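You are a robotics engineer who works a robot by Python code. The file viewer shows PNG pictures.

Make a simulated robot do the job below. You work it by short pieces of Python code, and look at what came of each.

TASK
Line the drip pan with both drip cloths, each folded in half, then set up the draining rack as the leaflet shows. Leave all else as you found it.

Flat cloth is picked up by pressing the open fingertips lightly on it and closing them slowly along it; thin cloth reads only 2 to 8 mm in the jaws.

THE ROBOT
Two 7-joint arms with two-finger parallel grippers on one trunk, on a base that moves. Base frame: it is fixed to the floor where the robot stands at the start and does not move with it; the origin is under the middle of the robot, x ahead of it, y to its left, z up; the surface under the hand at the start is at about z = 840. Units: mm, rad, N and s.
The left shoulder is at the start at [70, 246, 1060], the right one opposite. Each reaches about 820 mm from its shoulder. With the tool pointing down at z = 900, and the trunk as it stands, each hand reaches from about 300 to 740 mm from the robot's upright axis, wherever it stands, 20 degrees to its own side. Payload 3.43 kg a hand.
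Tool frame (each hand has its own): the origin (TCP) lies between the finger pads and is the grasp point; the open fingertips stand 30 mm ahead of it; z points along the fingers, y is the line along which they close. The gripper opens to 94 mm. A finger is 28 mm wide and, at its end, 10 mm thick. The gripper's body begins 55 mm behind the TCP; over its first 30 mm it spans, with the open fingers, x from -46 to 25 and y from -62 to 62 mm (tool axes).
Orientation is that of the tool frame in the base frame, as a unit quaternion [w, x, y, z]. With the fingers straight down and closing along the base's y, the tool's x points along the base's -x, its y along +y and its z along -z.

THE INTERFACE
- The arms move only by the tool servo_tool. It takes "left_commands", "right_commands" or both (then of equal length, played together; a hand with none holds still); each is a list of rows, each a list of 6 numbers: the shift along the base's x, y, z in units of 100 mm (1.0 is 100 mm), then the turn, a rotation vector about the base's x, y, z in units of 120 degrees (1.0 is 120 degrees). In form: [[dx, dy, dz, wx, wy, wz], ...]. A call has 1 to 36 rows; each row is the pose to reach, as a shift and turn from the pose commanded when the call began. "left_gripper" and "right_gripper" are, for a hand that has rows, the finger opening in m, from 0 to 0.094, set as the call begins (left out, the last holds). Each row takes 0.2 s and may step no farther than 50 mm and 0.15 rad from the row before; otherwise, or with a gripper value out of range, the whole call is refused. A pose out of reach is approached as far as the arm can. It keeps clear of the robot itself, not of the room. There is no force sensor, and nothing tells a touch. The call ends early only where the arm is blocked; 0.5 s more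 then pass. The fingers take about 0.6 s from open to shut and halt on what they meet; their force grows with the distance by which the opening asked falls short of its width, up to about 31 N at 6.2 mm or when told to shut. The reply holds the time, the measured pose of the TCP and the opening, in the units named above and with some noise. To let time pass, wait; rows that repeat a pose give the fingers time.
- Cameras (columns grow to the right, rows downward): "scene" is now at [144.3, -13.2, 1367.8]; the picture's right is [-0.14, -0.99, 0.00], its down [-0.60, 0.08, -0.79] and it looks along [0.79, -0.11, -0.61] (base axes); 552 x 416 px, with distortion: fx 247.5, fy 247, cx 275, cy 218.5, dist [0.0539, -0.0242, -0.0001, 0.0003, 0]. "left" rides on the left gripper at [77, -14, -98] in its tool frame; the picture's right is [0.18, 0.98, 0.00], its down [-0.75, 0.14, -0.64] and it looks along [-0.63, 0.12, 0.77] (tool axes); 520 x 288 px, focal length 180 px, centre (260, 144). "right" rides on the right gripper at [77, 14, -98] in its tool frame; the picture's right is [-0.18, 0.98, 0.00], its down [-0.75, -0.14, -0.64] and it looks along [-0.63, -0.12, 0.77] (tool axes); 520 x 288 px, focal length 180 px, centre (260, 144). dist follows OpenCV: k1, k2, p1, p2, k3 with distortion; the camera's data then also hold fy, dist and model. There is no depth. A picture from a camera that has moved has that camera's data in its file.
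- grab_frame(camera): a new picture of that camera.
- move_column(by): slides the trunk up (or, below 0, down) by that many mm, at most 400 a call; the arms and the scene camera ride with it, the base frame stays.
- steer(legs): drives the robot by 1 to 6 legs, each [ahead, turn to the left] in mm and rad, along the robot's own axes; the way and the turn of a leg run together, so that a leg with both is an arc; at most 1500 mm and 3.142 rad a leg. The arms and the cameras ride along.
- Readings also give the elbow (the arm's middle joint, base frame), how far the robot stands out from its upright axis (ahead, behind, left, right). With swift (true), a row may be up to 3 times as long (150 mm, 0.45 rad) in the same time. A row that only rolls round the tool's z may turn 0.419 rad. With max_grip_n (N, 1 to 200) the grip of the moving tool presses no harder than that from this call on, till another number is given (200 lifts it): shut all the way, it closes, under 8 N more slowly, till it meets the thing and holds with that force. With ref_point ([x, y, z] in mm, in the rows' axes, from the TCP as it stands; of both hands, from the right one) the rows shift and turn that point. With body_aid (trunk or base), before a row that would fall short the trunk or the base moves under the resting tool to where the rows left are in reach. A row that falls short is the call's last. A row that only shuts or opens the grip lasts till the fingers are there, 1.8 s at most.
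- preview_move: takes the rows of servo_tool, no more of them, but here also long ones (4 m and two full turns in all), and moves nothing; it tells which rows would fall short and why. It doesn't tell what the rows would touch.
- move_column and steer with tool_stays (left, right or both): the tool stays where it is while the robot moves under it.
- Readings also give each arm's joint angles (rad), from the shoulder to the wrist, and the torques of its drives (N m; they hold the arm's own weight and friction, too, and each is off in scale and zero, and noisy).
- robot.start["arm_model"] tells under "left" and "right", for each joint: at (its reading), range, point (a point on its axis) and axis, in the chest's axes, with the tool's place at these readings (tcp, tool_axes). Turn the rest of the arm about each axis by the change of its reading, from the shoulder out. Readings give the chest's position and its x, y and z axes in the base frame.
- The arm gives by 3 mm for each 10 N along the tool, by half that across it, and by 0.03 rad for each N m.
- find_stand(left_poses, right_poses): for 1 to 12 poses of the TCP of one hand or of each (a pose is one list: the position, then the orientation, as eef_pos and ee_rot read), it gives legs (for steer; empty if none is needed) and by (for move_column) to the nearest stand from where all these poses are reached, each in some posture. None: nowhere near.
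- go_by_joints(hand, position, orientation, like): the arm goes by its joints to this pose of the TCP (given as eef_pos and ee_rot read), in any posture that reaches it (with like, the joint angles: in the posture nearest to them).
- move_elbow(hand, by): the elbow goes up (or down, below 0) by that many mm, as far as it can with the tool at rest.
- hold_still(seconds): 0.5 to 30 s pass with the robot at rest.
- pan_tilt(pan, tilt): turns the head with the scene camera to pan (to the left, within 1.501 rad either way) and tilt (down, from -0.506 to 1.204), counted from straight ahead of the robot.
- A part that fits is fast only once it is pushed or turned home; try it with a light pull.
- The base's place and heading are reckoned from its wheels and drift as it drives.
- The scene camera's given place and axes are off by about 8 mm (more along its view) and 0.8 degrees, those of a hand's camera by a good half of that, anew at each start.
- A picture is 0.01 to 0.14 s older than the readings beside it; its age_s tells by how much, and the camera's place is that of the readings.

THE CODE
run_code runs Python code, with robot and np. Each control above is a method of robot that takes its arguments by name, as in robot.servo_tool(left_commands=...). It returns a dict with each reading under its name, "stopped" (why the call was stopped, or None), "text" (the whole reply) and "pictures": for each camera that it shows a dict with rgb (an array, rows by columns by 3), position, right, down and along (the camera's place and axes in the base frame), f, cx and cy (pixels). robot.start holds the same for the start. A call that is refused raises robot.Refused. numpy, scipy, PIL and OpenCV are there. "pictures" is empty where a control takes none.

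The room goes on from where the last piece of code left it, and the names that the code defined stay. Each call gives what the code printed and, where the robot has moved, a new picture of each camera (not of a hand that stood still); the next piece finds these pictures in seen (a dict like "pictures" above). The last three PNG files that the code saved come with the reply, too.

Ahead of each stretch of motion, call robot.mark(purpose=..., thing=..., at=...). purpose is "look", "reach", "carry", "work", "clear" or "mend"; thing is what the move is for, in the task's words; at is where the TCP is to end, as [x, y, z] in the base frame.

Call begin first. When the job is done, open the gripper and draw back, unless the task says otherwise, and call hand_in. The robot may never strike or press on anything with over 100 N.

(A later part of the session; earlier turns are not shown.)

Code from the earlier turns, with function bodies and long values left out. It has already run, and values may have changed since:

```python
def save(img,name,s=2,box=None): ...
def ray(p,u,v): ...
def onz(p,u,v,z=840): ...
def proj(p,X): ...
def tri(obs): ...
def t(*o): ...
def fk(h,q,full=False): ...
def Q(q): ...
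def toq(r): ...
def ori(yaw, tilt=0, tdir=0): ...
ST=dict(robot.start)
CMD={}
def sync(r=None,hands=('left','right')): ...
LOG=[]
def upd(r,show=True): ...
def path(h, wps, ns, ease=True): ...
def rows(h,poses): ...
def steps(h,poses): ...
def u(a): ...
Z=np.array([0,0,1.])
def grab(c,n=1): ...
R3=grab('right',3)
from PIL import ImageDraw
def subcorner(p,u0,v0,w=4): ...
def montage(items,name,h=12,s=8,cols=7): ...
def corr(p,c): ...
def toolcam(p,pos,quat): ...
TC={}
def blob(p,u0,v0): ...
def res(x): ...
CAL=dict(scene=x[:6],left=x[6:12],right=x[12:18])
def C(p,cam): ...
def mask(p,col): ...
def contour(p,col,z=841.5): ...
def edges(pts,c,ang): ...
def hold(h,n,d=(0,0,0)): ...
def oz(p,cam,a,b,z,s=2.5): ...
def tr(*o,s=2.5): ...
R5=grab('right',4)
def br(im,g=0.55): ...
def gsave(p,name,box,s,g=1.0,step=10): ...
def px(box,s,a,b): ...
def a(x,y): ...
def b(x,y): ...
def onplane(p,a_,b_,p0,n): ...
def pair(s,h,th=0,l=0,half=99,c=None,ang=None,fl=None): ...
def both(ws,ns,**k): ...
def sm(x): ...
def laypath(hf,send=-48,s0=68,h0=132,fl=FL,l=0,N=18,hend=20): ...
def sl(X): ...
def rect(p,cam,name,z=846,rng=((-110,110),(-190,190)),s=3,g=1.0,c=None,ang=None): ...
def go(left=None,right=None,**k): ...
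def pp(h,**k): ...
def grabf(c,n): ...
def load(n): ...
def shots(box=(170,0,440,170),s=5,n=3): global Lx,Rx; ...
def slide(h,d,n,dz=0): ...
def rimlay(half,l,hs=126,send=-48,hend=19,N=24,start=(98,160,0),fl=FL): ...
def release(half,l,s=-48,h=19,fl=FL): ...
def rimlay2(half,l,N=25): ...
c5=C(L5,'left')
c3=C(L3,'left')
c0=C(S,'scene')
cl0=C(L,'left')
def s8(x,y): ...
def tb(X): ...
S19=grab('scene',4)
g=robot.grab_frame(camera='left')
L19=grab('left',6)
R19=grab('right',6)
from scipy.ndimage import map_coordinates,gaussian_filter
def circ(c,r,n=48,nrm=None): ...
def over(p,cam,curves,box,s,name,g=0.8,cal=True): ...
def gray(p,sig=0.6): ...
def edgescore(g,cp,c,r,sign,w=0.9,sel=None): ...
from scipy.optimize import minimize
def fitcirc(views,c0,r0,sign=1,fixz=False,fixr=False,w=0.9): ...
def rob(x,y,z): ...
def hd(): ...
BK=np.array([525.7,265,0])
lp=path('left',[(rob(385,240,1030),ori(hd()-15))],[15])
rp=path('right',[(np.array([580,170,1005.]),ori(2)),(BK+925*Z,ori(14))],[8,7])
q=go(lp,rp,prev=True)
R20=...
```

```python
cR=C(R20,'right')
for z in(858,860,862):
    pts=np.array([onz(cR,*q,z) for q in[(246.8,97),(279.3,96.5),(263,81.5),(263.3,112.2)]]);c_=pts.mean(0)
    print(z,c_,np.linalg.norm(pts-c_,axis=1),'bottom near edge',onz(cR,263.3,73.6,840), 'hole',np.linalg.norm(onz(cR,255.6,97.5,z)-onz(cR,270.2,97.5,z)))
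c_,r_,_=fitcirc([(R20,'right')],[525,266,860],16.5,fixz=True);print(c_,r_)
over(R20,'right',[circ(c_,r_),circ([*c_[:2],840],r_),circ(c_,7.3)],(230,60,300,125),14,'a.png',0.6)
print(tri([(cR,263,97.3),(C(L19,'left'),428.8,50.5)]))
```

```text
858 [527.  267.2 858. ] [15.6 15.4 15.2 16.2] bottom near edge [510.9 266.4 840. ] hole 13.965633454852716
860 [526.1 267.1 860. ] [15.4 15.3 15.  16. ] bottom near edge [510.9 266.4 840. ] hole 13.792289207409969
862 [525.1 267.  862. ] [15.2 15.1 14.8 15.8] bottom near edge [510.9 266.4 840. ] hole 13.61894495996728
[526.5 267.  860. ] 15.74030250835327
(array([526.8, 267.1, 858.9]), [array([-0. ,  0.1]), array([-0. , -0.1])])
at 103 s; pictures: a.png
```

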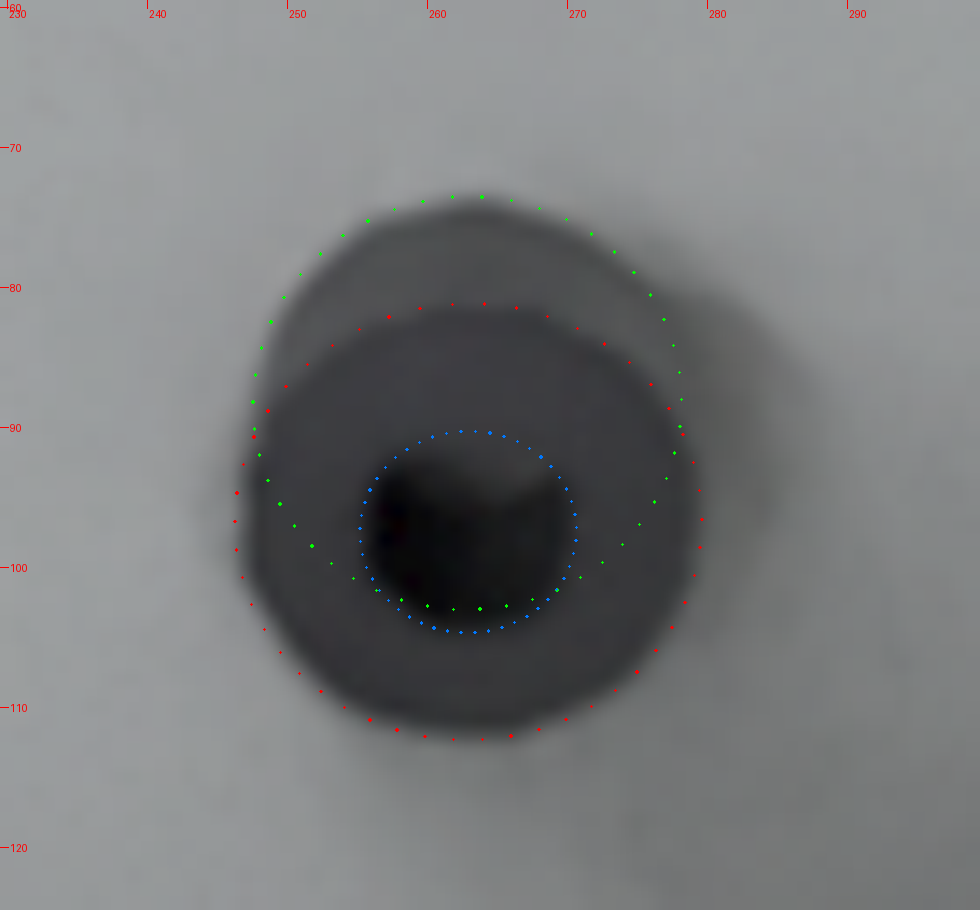

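```python
sync()
tg=np.array([526.5,267.0,874.0])
robot.mark(purpose='reach',thing='black ring of the draining rack',at=tg.tolist())
r=go(right=path('right',[(tg,ori(14))],[6]),gr=50)
r=go(right=hold('right',3),gr=0,max_grip_n=200)
R21=grab('right',4);gsave(R21,'a.png',(200,50,330,180),9,0.6)
```

```text
t 104.6 stopped None base [227.2, -262.5, 1.124] chest [225.8, -269.4, 1199.9]
  left [175.8, 187.7, 1031.2] [0.002, -0.418, 0.909, 0.002] gap 80.4 q [2.258, 1.171, 0.909, 2.267, -0.88, -1.679, 1.244] elb [-148.3, 121.3, 1274.0]
  right [527.7, 265.4, 889.5] [0.003, -0.121, 0.993, -0.004] gap 50.1 q [1.567, 0.035, 1.08, 0.834, 1.494, 1.449, -1.941] elb [588.5, -40.5, 1186.9]
t 105.5 stopped stopped in row 2 (right hand): the arm was blocked; the commanded pose is now the measured one base [227.2, -262.5, 1.124] chest [226.5, -268.4, 1199.9]
  left [175.9, 188.2, 1031.2] [0.001, -0.418, 0.909, 0.001] gap 80.4 q [2.262, 1.171, 0.909, 2.269, -0.876, -1.682, 1.244] elb [-146.3, 118.9, 1271.6]
  right [527.9, 267.1, 891.1] [-0.003, -0.12, 0.993, -0.011] gap 1.0 q [1.571, 0.033, 1.082, 0.829, 1.503, 1.471, -1.957] elb [588.5, -40.5, 1186.9]
time: 105.5
left_eef_pos: [175.9, 188.2, 1031.2]
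left_ee_rot: [0.001, -0.418, 0.909, 0.001]
left_finger_gap: 80.4
left_joint angles: [2.262, 1.171, 0.909, 2.269, -0.876, -1.682, 1.244]
left_joint torques: [9.42, -2.81, 10.61, -1.21, 0.11, 0.02, 0.04]
left_elbow: [-146.3, 118.9, 1271.6]
right_eef_pos: [527.9, 267.1, 891.1]
right_ee_rot: [-0.003, -0.12, 0.993, -0.011]
right_finger_gap: 1.0
right_joint angles: [1.571, 0.033, 1.082, 0.829, 1.503, 1.471, -1.957]
right_joint torques: [15.77, 0.66, 3.01, -1.72, -0.51, -1.59, 0.16]
right_elbow: [588.5, -40.5, 1186.9]
right joints allow a turn about the tool's z of: [4.887, -1.047]
trunk travel left (down, up): [-780.0, 60.0]
robot x, y, heading: [227.2, -262.5, 1.124]
stands out: [664.0, 272.0, 578.0, 313.0]
chest position: [226.5, -268.4, 1199.9]
chest axes: [[0.433, 0.9014, 0.0018], [-0.9014, 0.433, 0.0], [-0.0008, -0.0016, 1.0]]
head pan, tilt: [-0.248, 0.848]
stopped in row 2 (right hand): the arm was blocked; the commanded pose is now the measured one
at 106 s; pictures: scene, right, a.png
```

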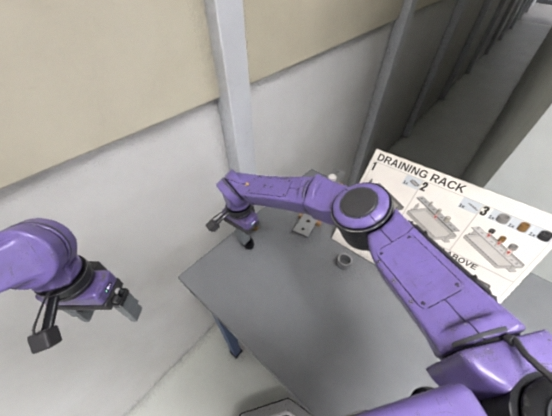

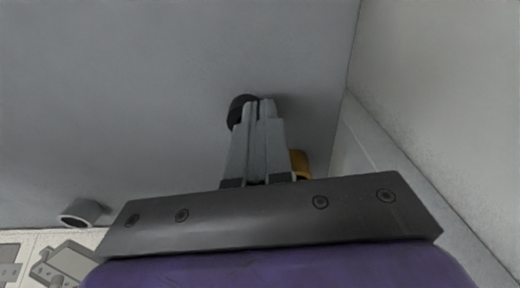

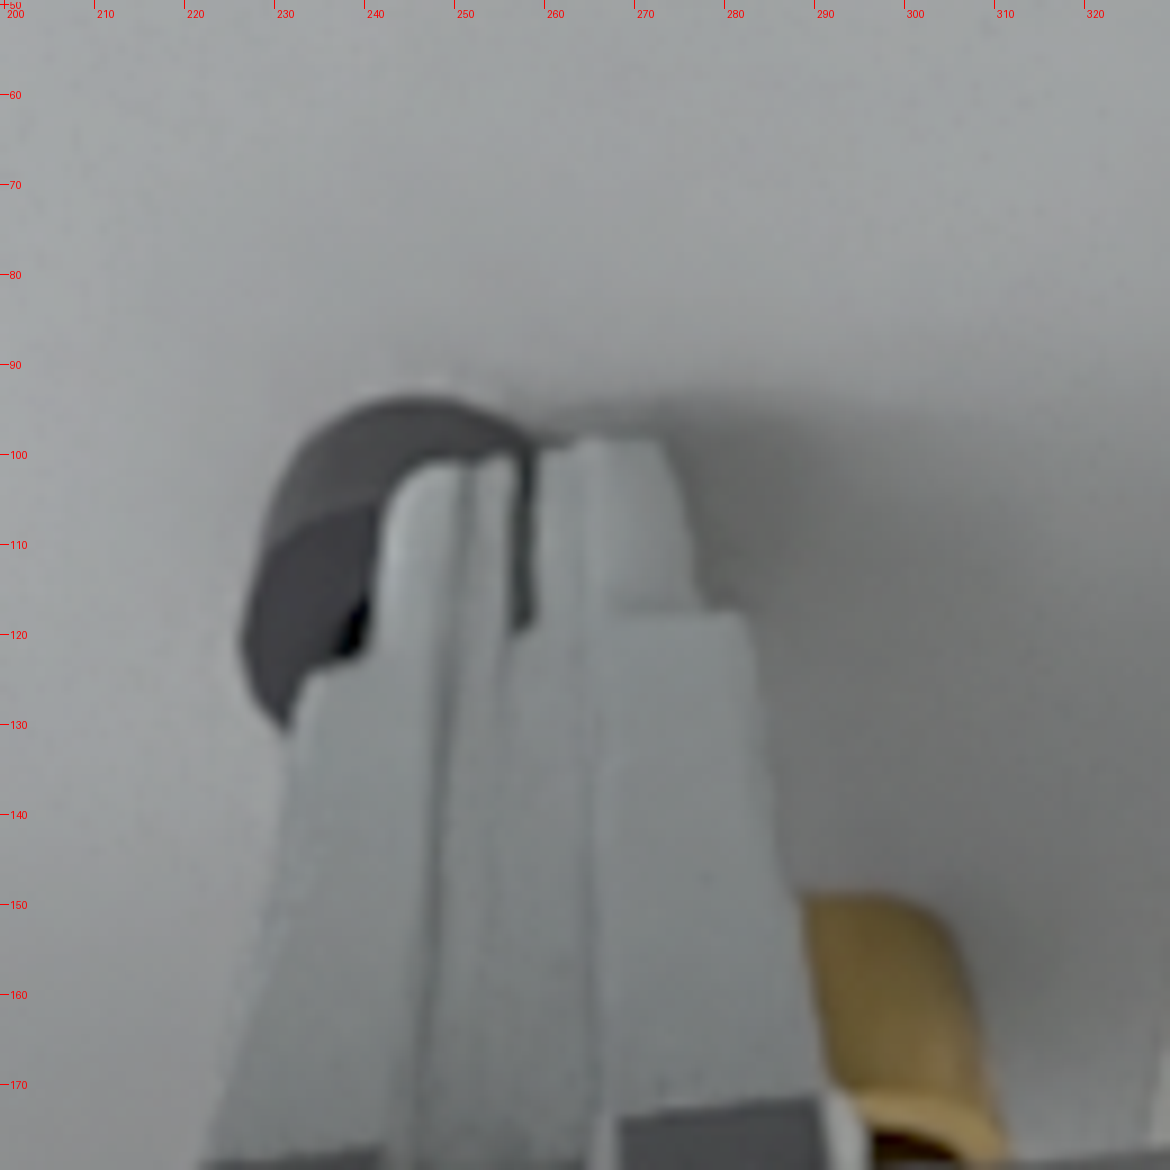

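```python
for x in LOG[-3:]:print(x['time'],x['right_eef_pos'],x['right_joint torques'],x['chest axes'][2],[ (k,x[k]) for k in x if 'hand' in k])
print(LOG[-2]['text'][-700:])
S21=grab('scene',6);gsave(S21,'a.png',(200,170,330,280),10,0.8)
L21=grab('left',4);gsave(L21,'b.png',(0,130,160,288),7,0.7)
cR=C(R21,'right');print(R21['position'],onz(cR,246,93.5,840),onz(cR,226,120,860))
over(R21,'right',[circ([526.5,267,860],15.7),circ([526.5,267,840],15.7)],(200,50,330,180),8,'c.png',0.6)
```

```text
103.0 [526.1, 266.9, 926.6] [19.78, 1.18, 4.31, -2.04, -0.06, -0.1, 0.07] [-0.0001, 0.0001, 1.0] []
104.6 [527.7, 265.4, 889.5] [1.94, -1.09, -0.88, 2.51, 0.53, -0.34, 0.11] [-0.0019, -0.003, 1.0] []
105.5 [527.9, 267.1, 891.1] [15.77, 0.66, 3.01, -1.72, -0.51, -1.59, 0.16] [-0.0008, -0.0016, 1.0] [('stopped in row 2 (right hand)', 'the arm was blocked; the commanded pose is now the measured one')]
42, -1.18, 0.01, 0.14, 0.02]
left_elbow: [-148.3, 121.3, 1274.0]
right_eef_pos: [527.7, 265.4, 889.5]
right_ee_rot: [0.003, -0.121, 0.993, -0.004]
right_finger_gap: 50.1
right_joint angles: [1.567, 0.035, 1.08, 0.834, 1.494, 1.449, -1.941]
right_joint torques: [1.94, -1.09, -0.88, 2.51, 0.53, -0.34, 0.11]
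right_elbow: [588.5, -40.5, 1186.9]
right joints allow a turn about the tool's z of: [4.887, -1.047]
trunk travel left (down, up): [-780.0, 60.0]
robot x, y, heading: [227.2, -262.5, 1.124]
stands out: [663.0, 272.0, 578.0, 313.0]
chest position: [225.8, -269.4, 1199.9]
chest axes: [[0.4335, 0.9011, 0.0035], [-0.9011, 0.4335, -0.0004], [-0.0019, -0.003, 1.0]]
head pan, tilt: [-0.248, 0.848]
[448.8 262.1 989.2] [519.3 249.6 840. ] [533.9 235.1 860. ]
at 106 s; pictures: a.png, b.png, c.png
```

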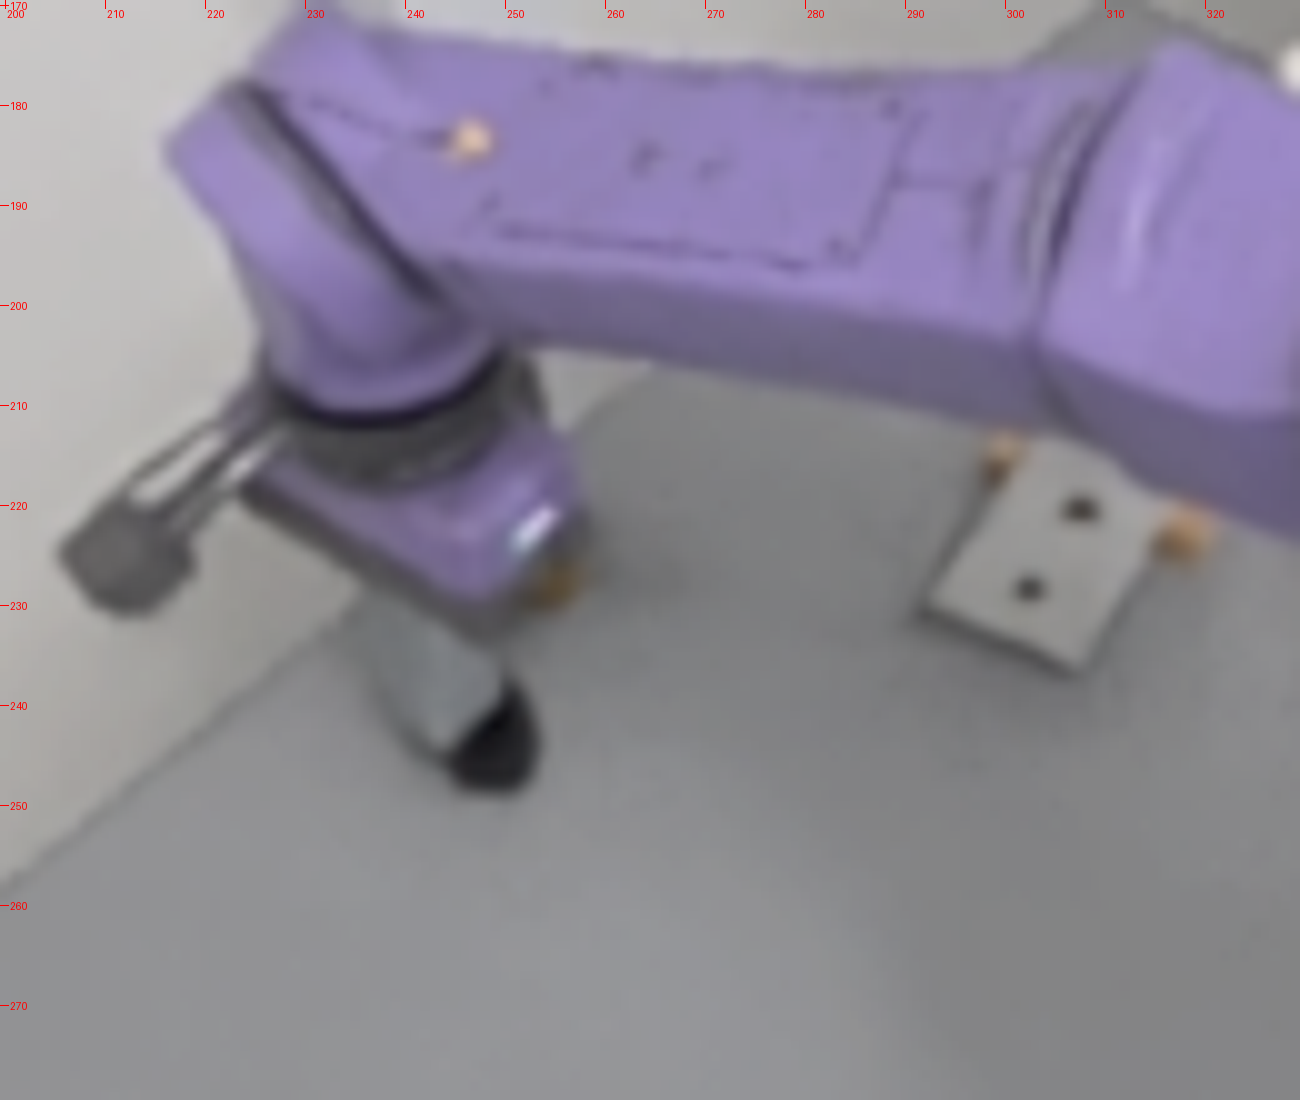

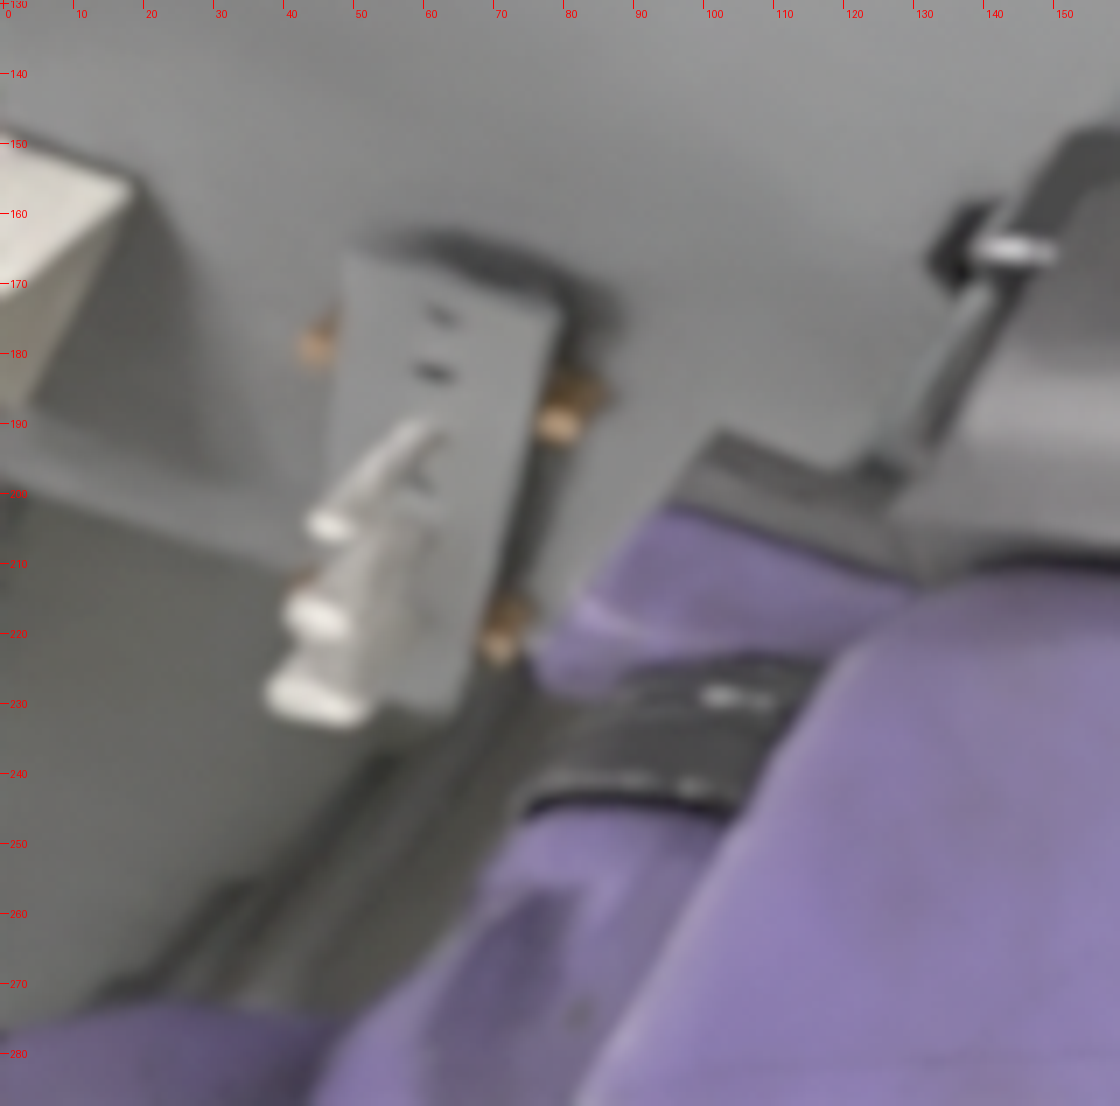

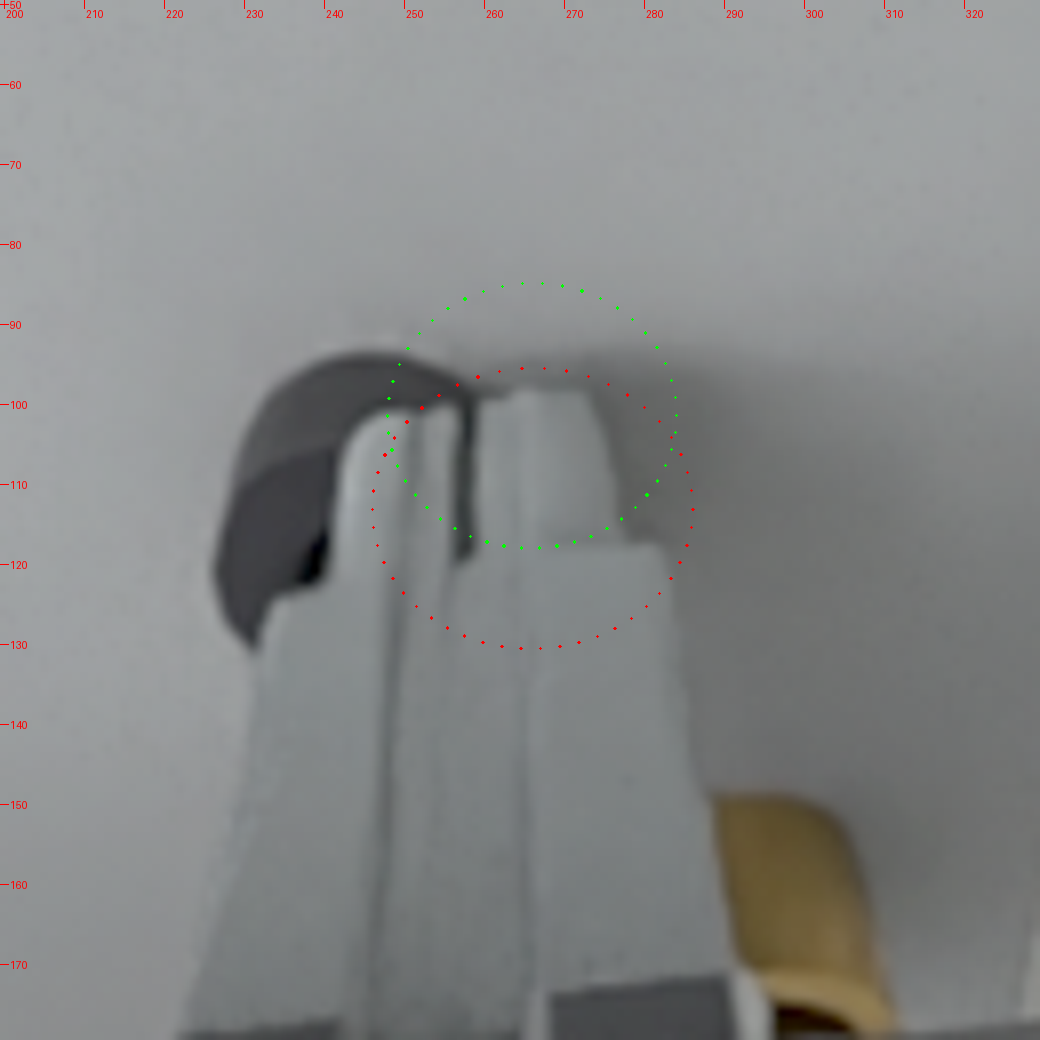

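```python
robot.mark(purpose='mend',thing='black ring of the draining rack',at=[534,252,903])
r=go(right=path('right',[(CMD['right'][0]+[0,0,12],ori(14))],[3]),show=False)
r=go(right=path('right',[(np.array([534.,252,905]),ori(14))],[4]),gr=72)
R22=grab('right',5);print(R22['position'])
c_,r_,_=fitcirc([(R22,'right')],[534,251,860],15.7,fixz=True);print(c_,r_)
tc=corr(TC['right'],CAL['right'])
im=over(R22,'right',[circ(c_,r_),circ([*c_[:2],840],r_)],(180,60,340,170),8,'a.png',0.6)
d=ImageDraw.Draw(im)
g_=ST['right_finger_gap']/2
for X in[(10,g_,30),(10,-g_,30),(-10,g_,30),(-10,-g_,30),(0,0,30)]:
    x,y=(proj(tc,X)[0]-[180,60]+.5)*8;d.ellipse([x-3,y-3,x+3,y+3],fill=(255,255,0))
im.save('a.png')
print(proj(tc,[(10,0,30),(14,0,10),(14,0,-40)]),proj(TC['right'],[(10,0,30),(14,0,10),(14,0,-40)]))
```

```text
t 109.0 stopped None base [227.2, -262.5, 1.124] chest [227.5, -266.1, 1199.8]
  left [177.9, 190.7, 1031.2] [0.0, -0.418, 0.908, 0.002] gap 80.4 q [2.26, 1.169, 0.909, 2.269, -0.878, -1.679, 1.244] elb [-144.7, 120.6, 1272.2]
  right [535.1, 252.1, 898.9] [0.003, -0.124, 0.992, 0.006] gap 72.4 q [1.627, 0.143, 1.086, 1.026, 1.473, 1.405, -1.855] elb [619.6, -55.0, 1200.4]
[456.6 247.  996.9]
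[534.8 252.2 860. ] 15.6868518005769
[[259.7 103.7]
 [258.4 112.5]
 [257.  169.9]] [[257.4 105.9]
 [256.  114.7]
 [254.3 168.4]]
at 109 s; pictures: scene, right, a.png
```

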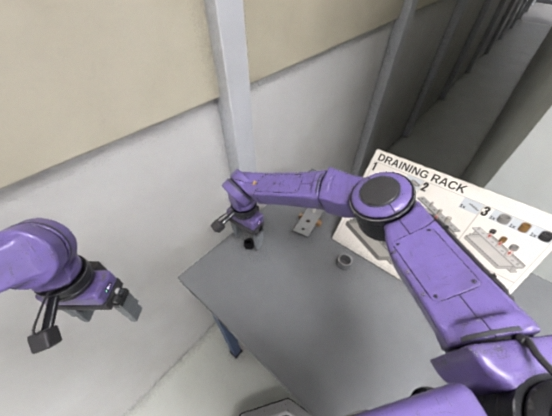

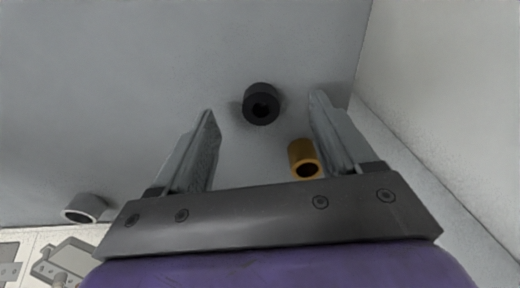

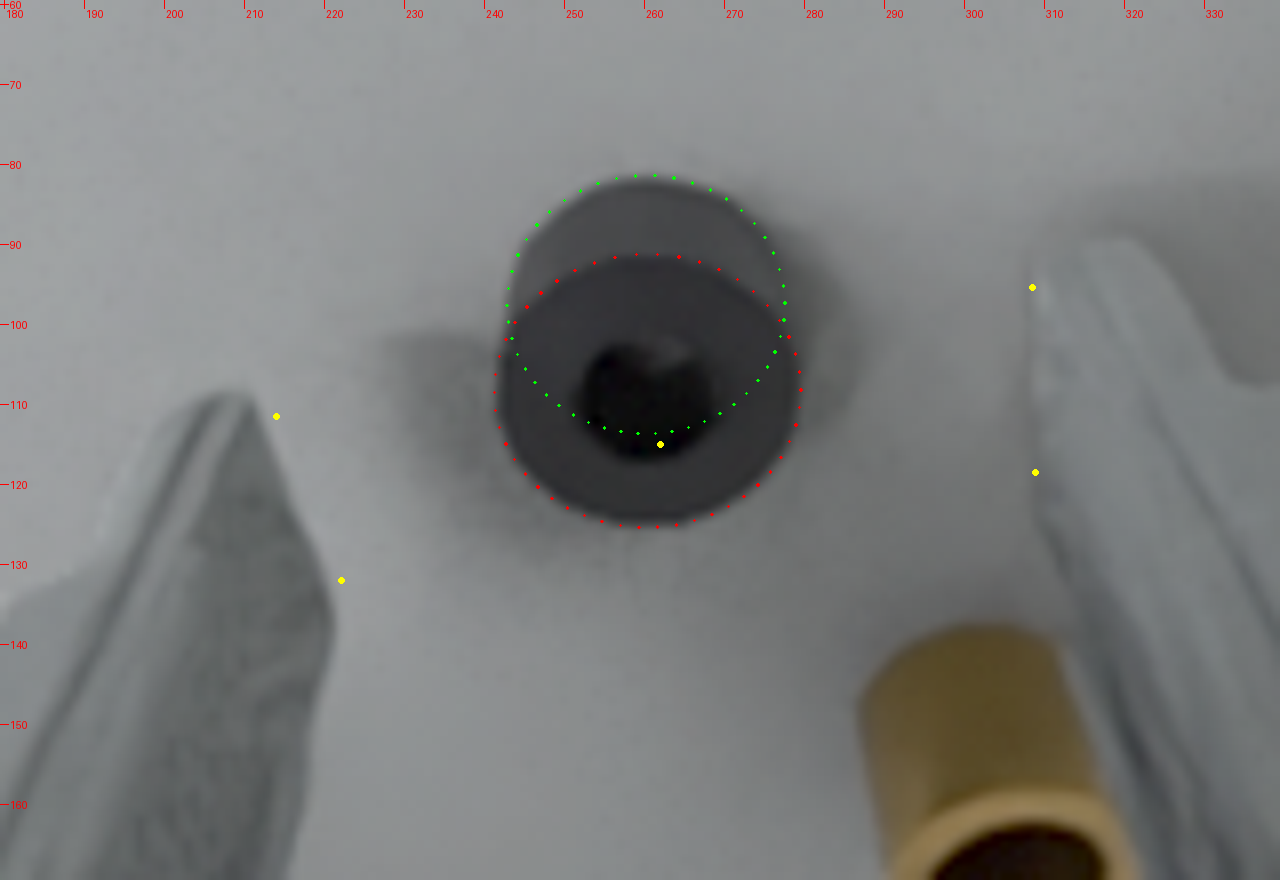

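```python
sync(hands=('right',))
tg=np.array([534.8,252.8,874.0])
r=go(right=path('right',[(tg,ori(14))],[5]));print(r['right_joint torques'])
if r['right_eef_pos'][2]<877:
    r=go(right=hold('right',4),gr=0);print(r['right_joint torques'])
R23=grab('right',4);gsave(R23,'a.png',(200,50,330,180),9,0.6)
```

```text
t 110.4 stopped None base [227.2, -262.5, 1.124] chest [227.5, -266.1, 1199.8]
  left [177.9, 190.8, 1031.2] [0.0, -0.418, 0.908, 0.002] gap 80.4 q [2.26, 1.169, 0.909, 2.269, -0.878, -1.679, 1.244] elb [-144.7, 120.6, 1272.2]
  right [533.3, 252.3, 876.2] [-0.001, -0.119, 0.993, 0.003] gap 72.4 q [1.573, 0.122, 1.082, 0.976, 1.473, 1.379, -1.857] elb [613.9, -50.0, 1184.6]
[19.39, 0.09, 4.94, -1.64, -0.03, -0.1, 0.11]
t 111.7 stopped None base [227.2, -262.5, 1.124] chest [227.6, -266.2, 1199.8]
  left [177.9, 190.7, 1031.2] [0.0, -0.418, 0.908, 0.002] gap 80.4 q [2.26, 1.169, 0.909, 2.269, -0.878, -1.679, 1.244] elb [-144.7, 120.6, 1272.2]
  right [533.5, 252.5, 876.1] [-0.001, -0.119, 0.993, 0.003] gap 30.8 q [1.573, 0.12, 1.08, 0.972, 1.473, 1.379, -1.859] elb [613.9, -50.0, 1184.6]
[18.77, 0.11, 4.25, -1.23, 0.02, -0.04, 0.09]
at 112 s; pictures: scene, right, a.png
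```

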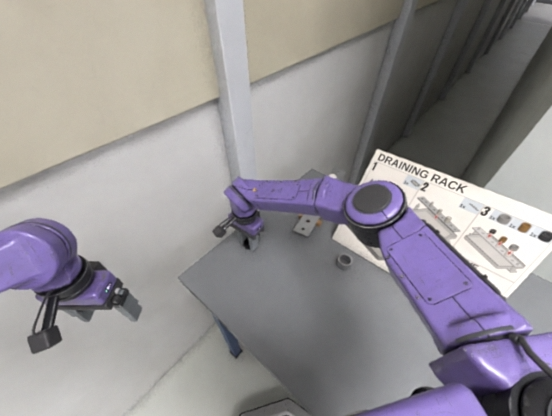

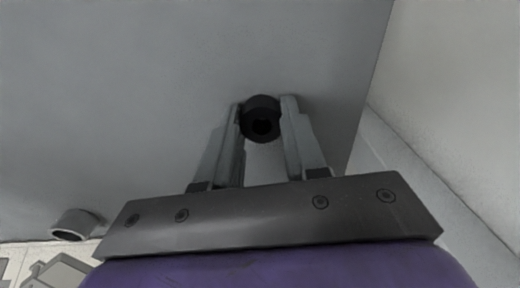

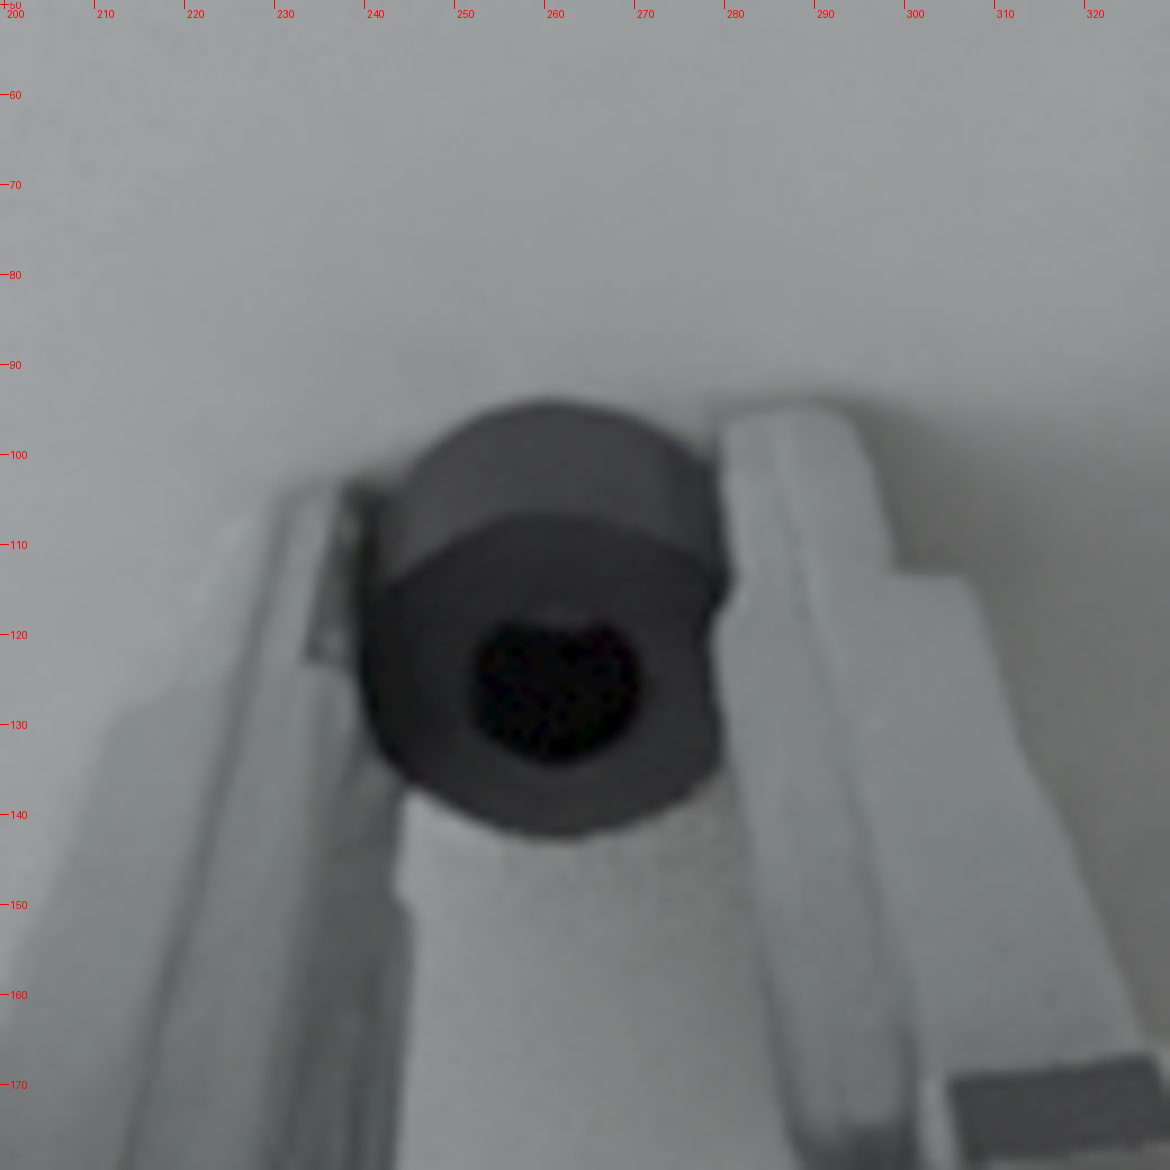

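```python
sync()
rp=path('right',[(CMD['right'][0]+[0,-5,45],ori(14)),(rob(430,-200,1030),ori(hd()-45))],[4,9]);q=go(right=rp,prev=True)
if 'every row' in q['text']:
    robot.mark(purpose='carry',thing='black ring of the draining rack',at=[float(x) for x in rp[-1][0]])
    r=go(right=rp)
    robot.mark(purpose='reach',thing='peg bar of the draining rack',at=[857,238,960])
    r=upd(robot.steer(legs=[[0,-1.347]]))
    r=upd(robot.pan_tilt(pan=0.6,tilt=0.75));sync(r)
    S24=grab('scene',6);L24=grab('left',4);save(S24['rgb'],'a.png',2.5)
```

```text
right max step [40.828, 0.01]
every row is in reach
t 114.9 stopped None base [227.2, -262.5, 1.124] chest [227.7, -265.7, 1199.8]
  left [178.0, 191.0, 1031.0] [-0.001, -0.418, 0.908, 0.001] gap 80.4 q [2.26, 1.169, 0.909, 2.269, -0.878, -1.679, 1.244] elb [-144.7, 120.6, 1272.2]
  right [593.6, 42.2, 1026.8] [-0.002, -0.17, 0.985, -0.001] gap 30.8 q [2.157, 0.913, 0.977, 2.073, 1.372, 1.569, -1.805] elb [749.1, -246.6, 1295.4]
t 118.9 stopped None base [230.0, -265.3, -0.223] chest [227.9, -266.1, 1199.8]
  left [663.2, -116.0, 1028.9] [0.002, 0.24, 0.971, 0.001] gap 80.4 q [2.26, 1.169, 0.908, 2.267, -0.88, -1.679, 1.243] elb [523.4, 182.2, 1271.6]
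  right [608.5, -554.3, 1026.9] [-0.001, 0.482, 0.876, -0.001] gap 30.8 q [2.157, 0.909, 0.977, 2.073, 1.37, 1.569, -1.799] elb [359.3, -767.8, 1296.4]
t 120.4 stopped None base [230.0, -265.3, -0.223] chest [227.8, -266.4, 1199.8]
  left [663.0, -116.1, 1029.0] [0.002, 0.24, 0.971, 0.001] gap 80.4 q [2.26, 1.169, 0.908, 2.267, -0.88, -1.679, 1.243] elb [523.4, 182.2, 1271.6]
  right [608.5, -554.4, 1026.8] [-0.001, 0.482, 0.876, 0.0] gap 30.8 q [2.157, 0.909, 0.977, 2.073, 1.37, 1.569, -1.799] elb [362.9, -768.5, 1295.5]
at 120 s; pictures: scene, right, left, a.png
```

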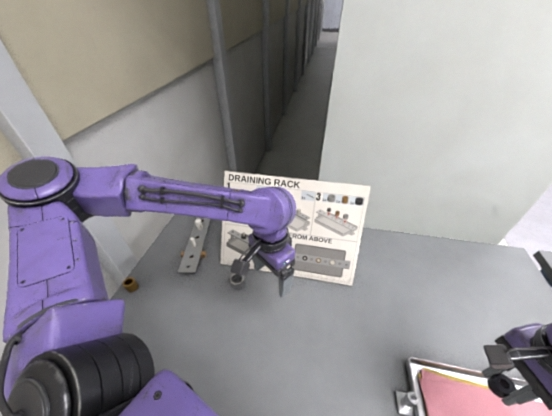

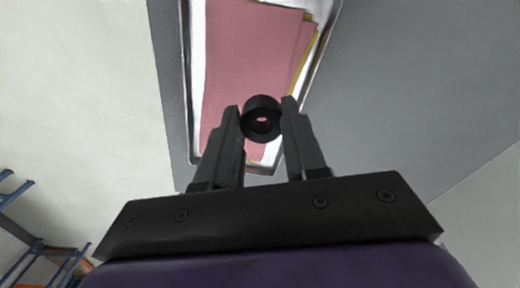

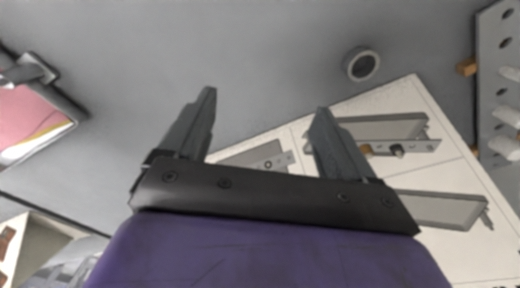

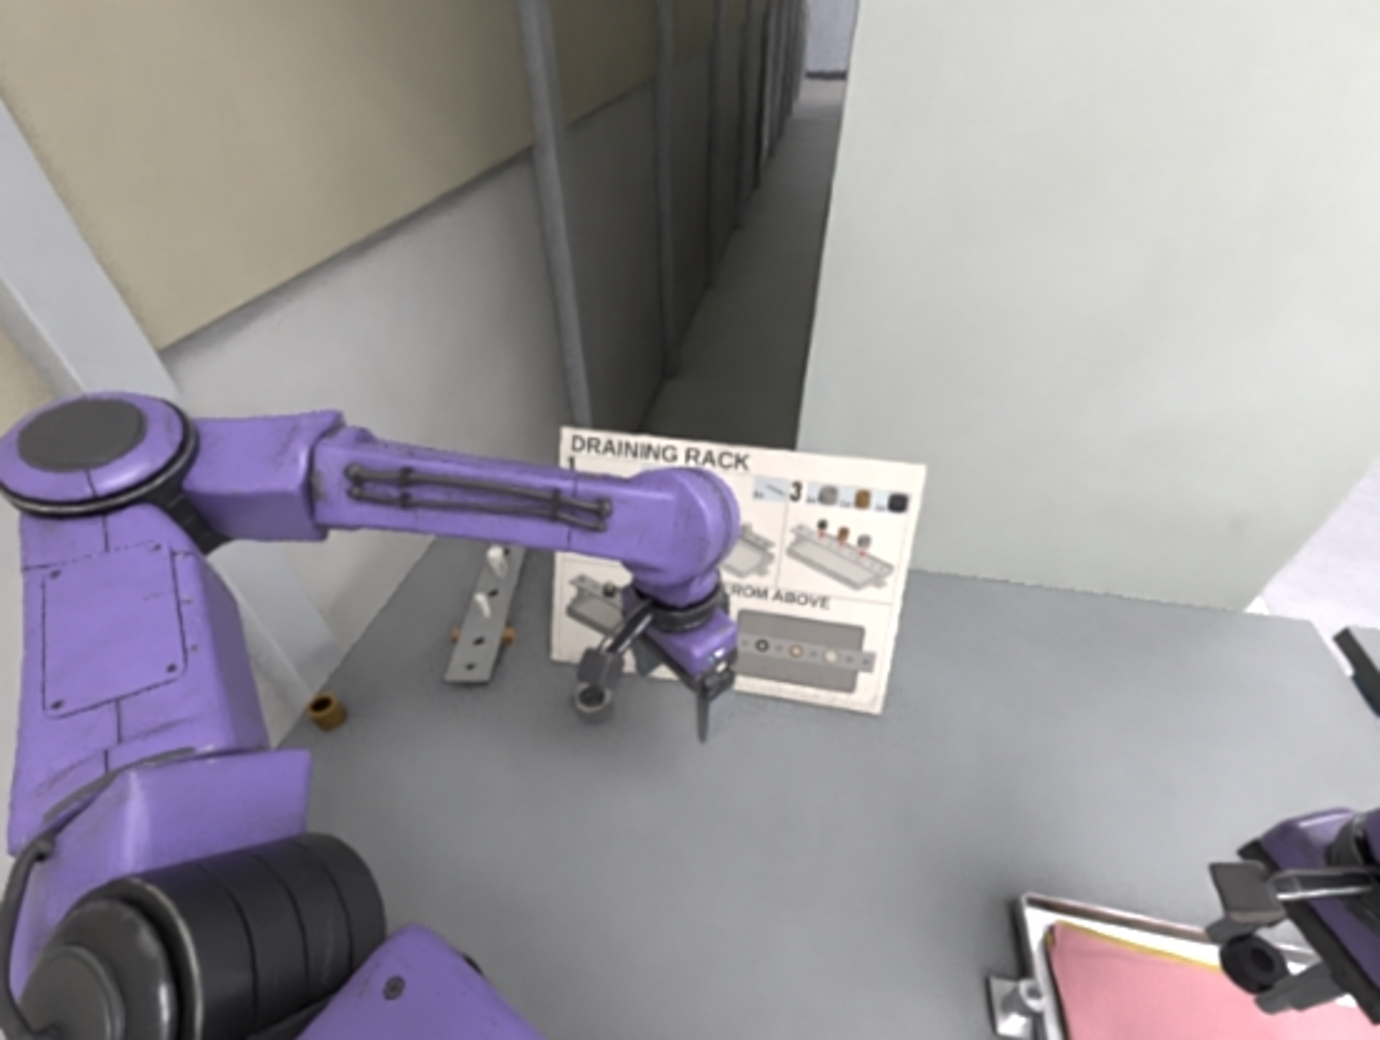

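```python
gsave(S24,'a.png',(165,205,235,285),12,1.0)
def darkblob(p,u0,v0,w=5):
    g=np.asarray(p['rgb'],float).mean(2);u0=int(round(u0));v0=int(round(v0))
    s=g[v0-w:v0+w+1,u0-w:u0+w+1];bg=np.median(np.concatenate([s[0],s[-1],s[:,0],s[:,-1]]));d=np.clip(bg-s-0.25*(bg-s.min()),0,None)
    yy,xx=np.mgrid[v0-w:v0+w+1,u0-w:u0+w+1];return np.array([(xx*d).sum()/d.sum(),(yy*d).sum()/d.sum()])
cS=C(S24,'scene');cL=C(L24,'left')
H=[]
for q in[(188,266.5),(191.3,256),(197,237)]:
    b_=darkblob(S24,*q,3);H.append(onz(cS,*b_,862.5));print(b_,H[-1])
for q in[(509,14),(505,43),(502,92)]:
    b_=darkblob(L24,*q,8);print(b_,onz(cL,*b_,862.5))
print(np.degrees(np.arctan2(*(H[2]-H[0])[[1,0]])))
```

```text
[187.7 266.2] [696.8 182.9 862.5]
[191.1 256.1] [734.5 196.6 862.5]
[196.8 236.8] [813.8 228.9 862.5]
[506.6  13.4] [696.9 179.7 862.5]
[504.2  42.6] [734.2 194.  862.5]
[500.7  91.4] [815.2 225.9 862.5]
21.46696283532427
at 120 s; pictures: a.png
```

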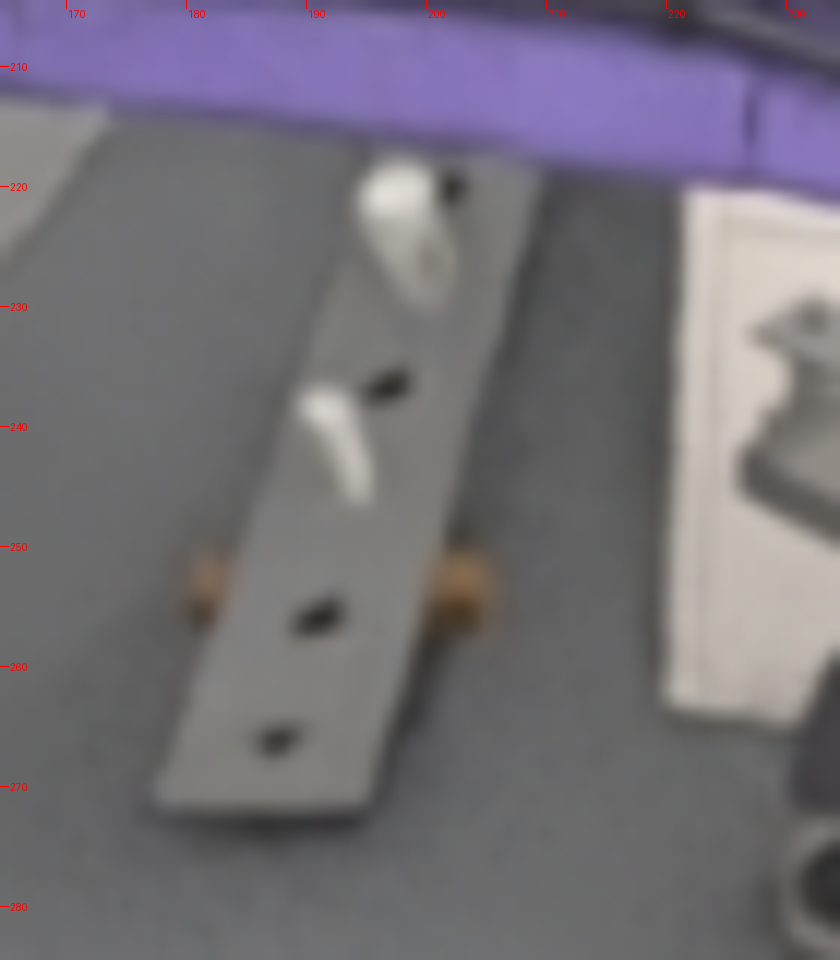

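```python
BA=21.4;H1=np.array([697,181.,0])
lp=path('left',[(H1+55*u(BA)+965*Z,ori(BA))],[13]);q=go(lp,prev=True)
if 'every row' in q['text']:
    robot.mark(purpose='reach',thing='peg bar of the draining rack',at=[859,245,878])
    r=go(lp,gl=88)
    L25=grab('left',8);gsave(L25,'a.png',(200,0,360,175),7,0.8);print(L25['position'])
```

```text
left max step [38.482, 0.099]
every row is in reach
t 123.7 stopped None base [229.9, -265.3, -0.223] chest [227.7, -266.4, 1199.8]
  left [747.8, 201.3, 965.9] [-0.003, -0.185, 0.983, -0.004] gap 88.0 q [2.33, 1.714, 0.775, 1.649, -1.07, -1.868, 1.171] elb [414.5, 241.4, 1172.0]
  right [608.4, -554.4, 1026.9] [-0.001, 0.482, 0.876, 0.0] gap 30.8 q [2.157, 0.909, 0.977, 2.073, 1.37, 1.569, -1.799] elb [360.6, -767.9, 1295.7]
[ 680.6  160.4 1064.1]
at 124 s; pictures: scene, left, a.png
```

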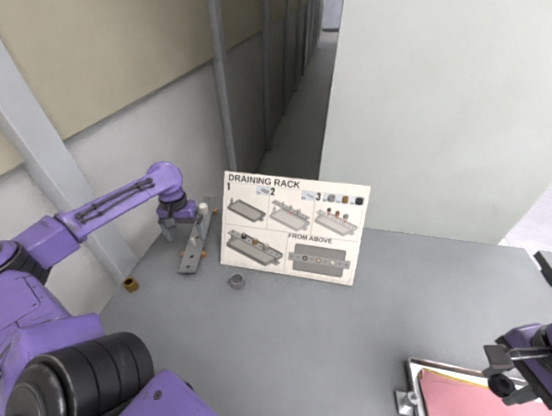

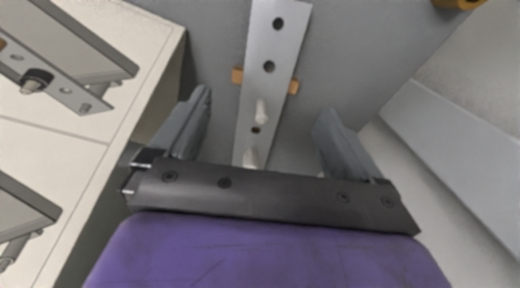

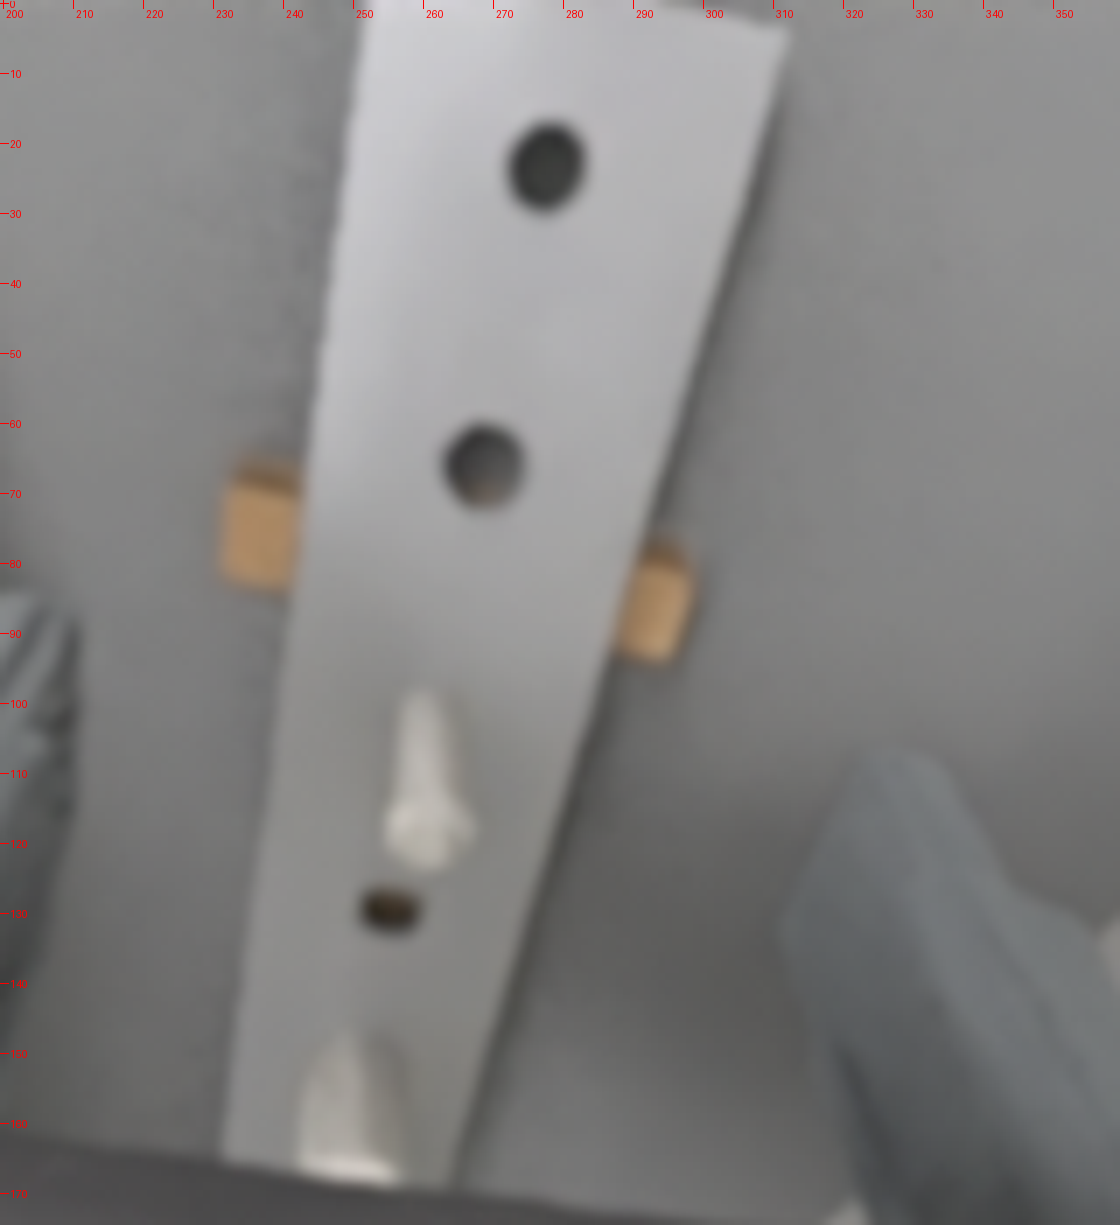

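```python
cL=C(L25,'left');Hs=[]
for q,r0 in[((277.6,23),5),((268.7,66),6),((255.4,129.5),6)]:
    c0_=onz(cL,*q,862.5);c_,r_,_=fitcirc([(L25,'left')],c0_,r0,fixz=True);Hs.append(c_);print(c_,round(r_,2),round((c_-Hs[0])@u(BA),1),round((c_-Hs[0])@u(BA+90),1))
def linefit(p,cam,a0,b0,z,rng=3,n=30,sign=None):
    g=gray(p);cp=C(p,cam);pts=[]
    for t_ in np.linspace(0,1,n):
        q=np.array(a0)*(1-t_)+np.array(b0)*t_;xs=np.arange(-rng,rng+.01,.1)
        pr_=map_coordinates(g,[np.full_like(xs,q[1]),q[0]+xs],order=3);d_=np.gradient(pr_)*sign
        pts.append(onz(cp,q[0]+xs[np.argmax(d_)],q[1],z))
    pts=np.array(pts);m=pts.mean(0);v=np.linalg.svd(pts-m)[2][0];v*=np.sign(v[0]) if abs(v[0])>abs(v[1]) else -np.sign(v[1])
    return m,np.degrees(np.arctan2(v[1],v[0]))
for a0,b0,sg in(((251,3),(231,163),1),((310,10),(263,165),-1)):
    m,an=linefit(L25,'left',a0,b0,862.5,sign=sg);print(m,round(an,2),round((m-Hs[0])@u(BA+90),1))
print(tri([(cL,277.6,23),(C(L24,'left'),506.6,13.4),(C(S24,'scene'),187.7,266.2)]),tri([(cL,255.4,129.5),(C(L24,'left'),500.7,91.4),(C(S24,'scene'),196.8,236.8)]))
```

```text
[695.5 183.5 862.5] 5.07 0.0 0.0
[732.6 198.1 862.5] 6.26 39.8 0.0
[813.5 229.6 862.5] 5.62 126.7 -0.1
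[774.9 185.6 862.5] 21.3 -27.0
[750.3 234.3 862.5] 21.25 27.2
(array([696.9, 183. , 860.8]), [array([-1.4,  1.3]), array([ 1.9, -1.2]), array([0.1, 0.3])]) (array([817.3, 231.6, 857.8]), [array([-0.3,  0.8]), array([ 0.7, -1. ]), array([0.2, 0. ])])
at 124 s; pictures: none, as the robot has not moved
```

```python
sync();BA=21.3;H1=np.array([695.5,183.5,0])
G=H1+174*u(BA)
lp=path('left',[(G-25*u(BA)+945*Z,ori(BA)),(G+905*Z,ori(BA)),(G+879*Z,ori(BA))],[5,4,4]);q=go(lp,prev=True)
if 'every row' in q['text']:
    r=go(lp);print(G,r['left_joint torques'])
    L26=grab('left',8);gsave(L26,'a.png',(190,0,360,175),7,0.8);print(L26['position'])
```

```text
left max step [24.816, 0.002]
every row is in reach
t 126.6 stopped None base [230.0, -265.3, -0.223] chest [228.0, -266.3, 1199.8]
  left [858.6, 246.4, 878.0] [0.0, -0.185, 0.983, 0.003] gap 88.0 q [1.719, 1.059, 0.698, 0.812, -0.593, -1.314, 0.539] elb [561.5, 160.1, 1203.2]
  right [608.6, -554.4, 1026.8] [-0.001, 0.482, 0.876, 0.0] gap 30.8 q [2.157, 0.909, 0.977, 2.073, 1.37, 1.569, -1.799] elb [361.0, -767.3, 1295.7]
[857.6 246.7   0. ] [11.96, -1.71, 6.45, -4.57, 0.05, 0.13, 0.01]
[790.9 203.9 976.7]
at 127 s; pictures: scene, left, a.png
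```

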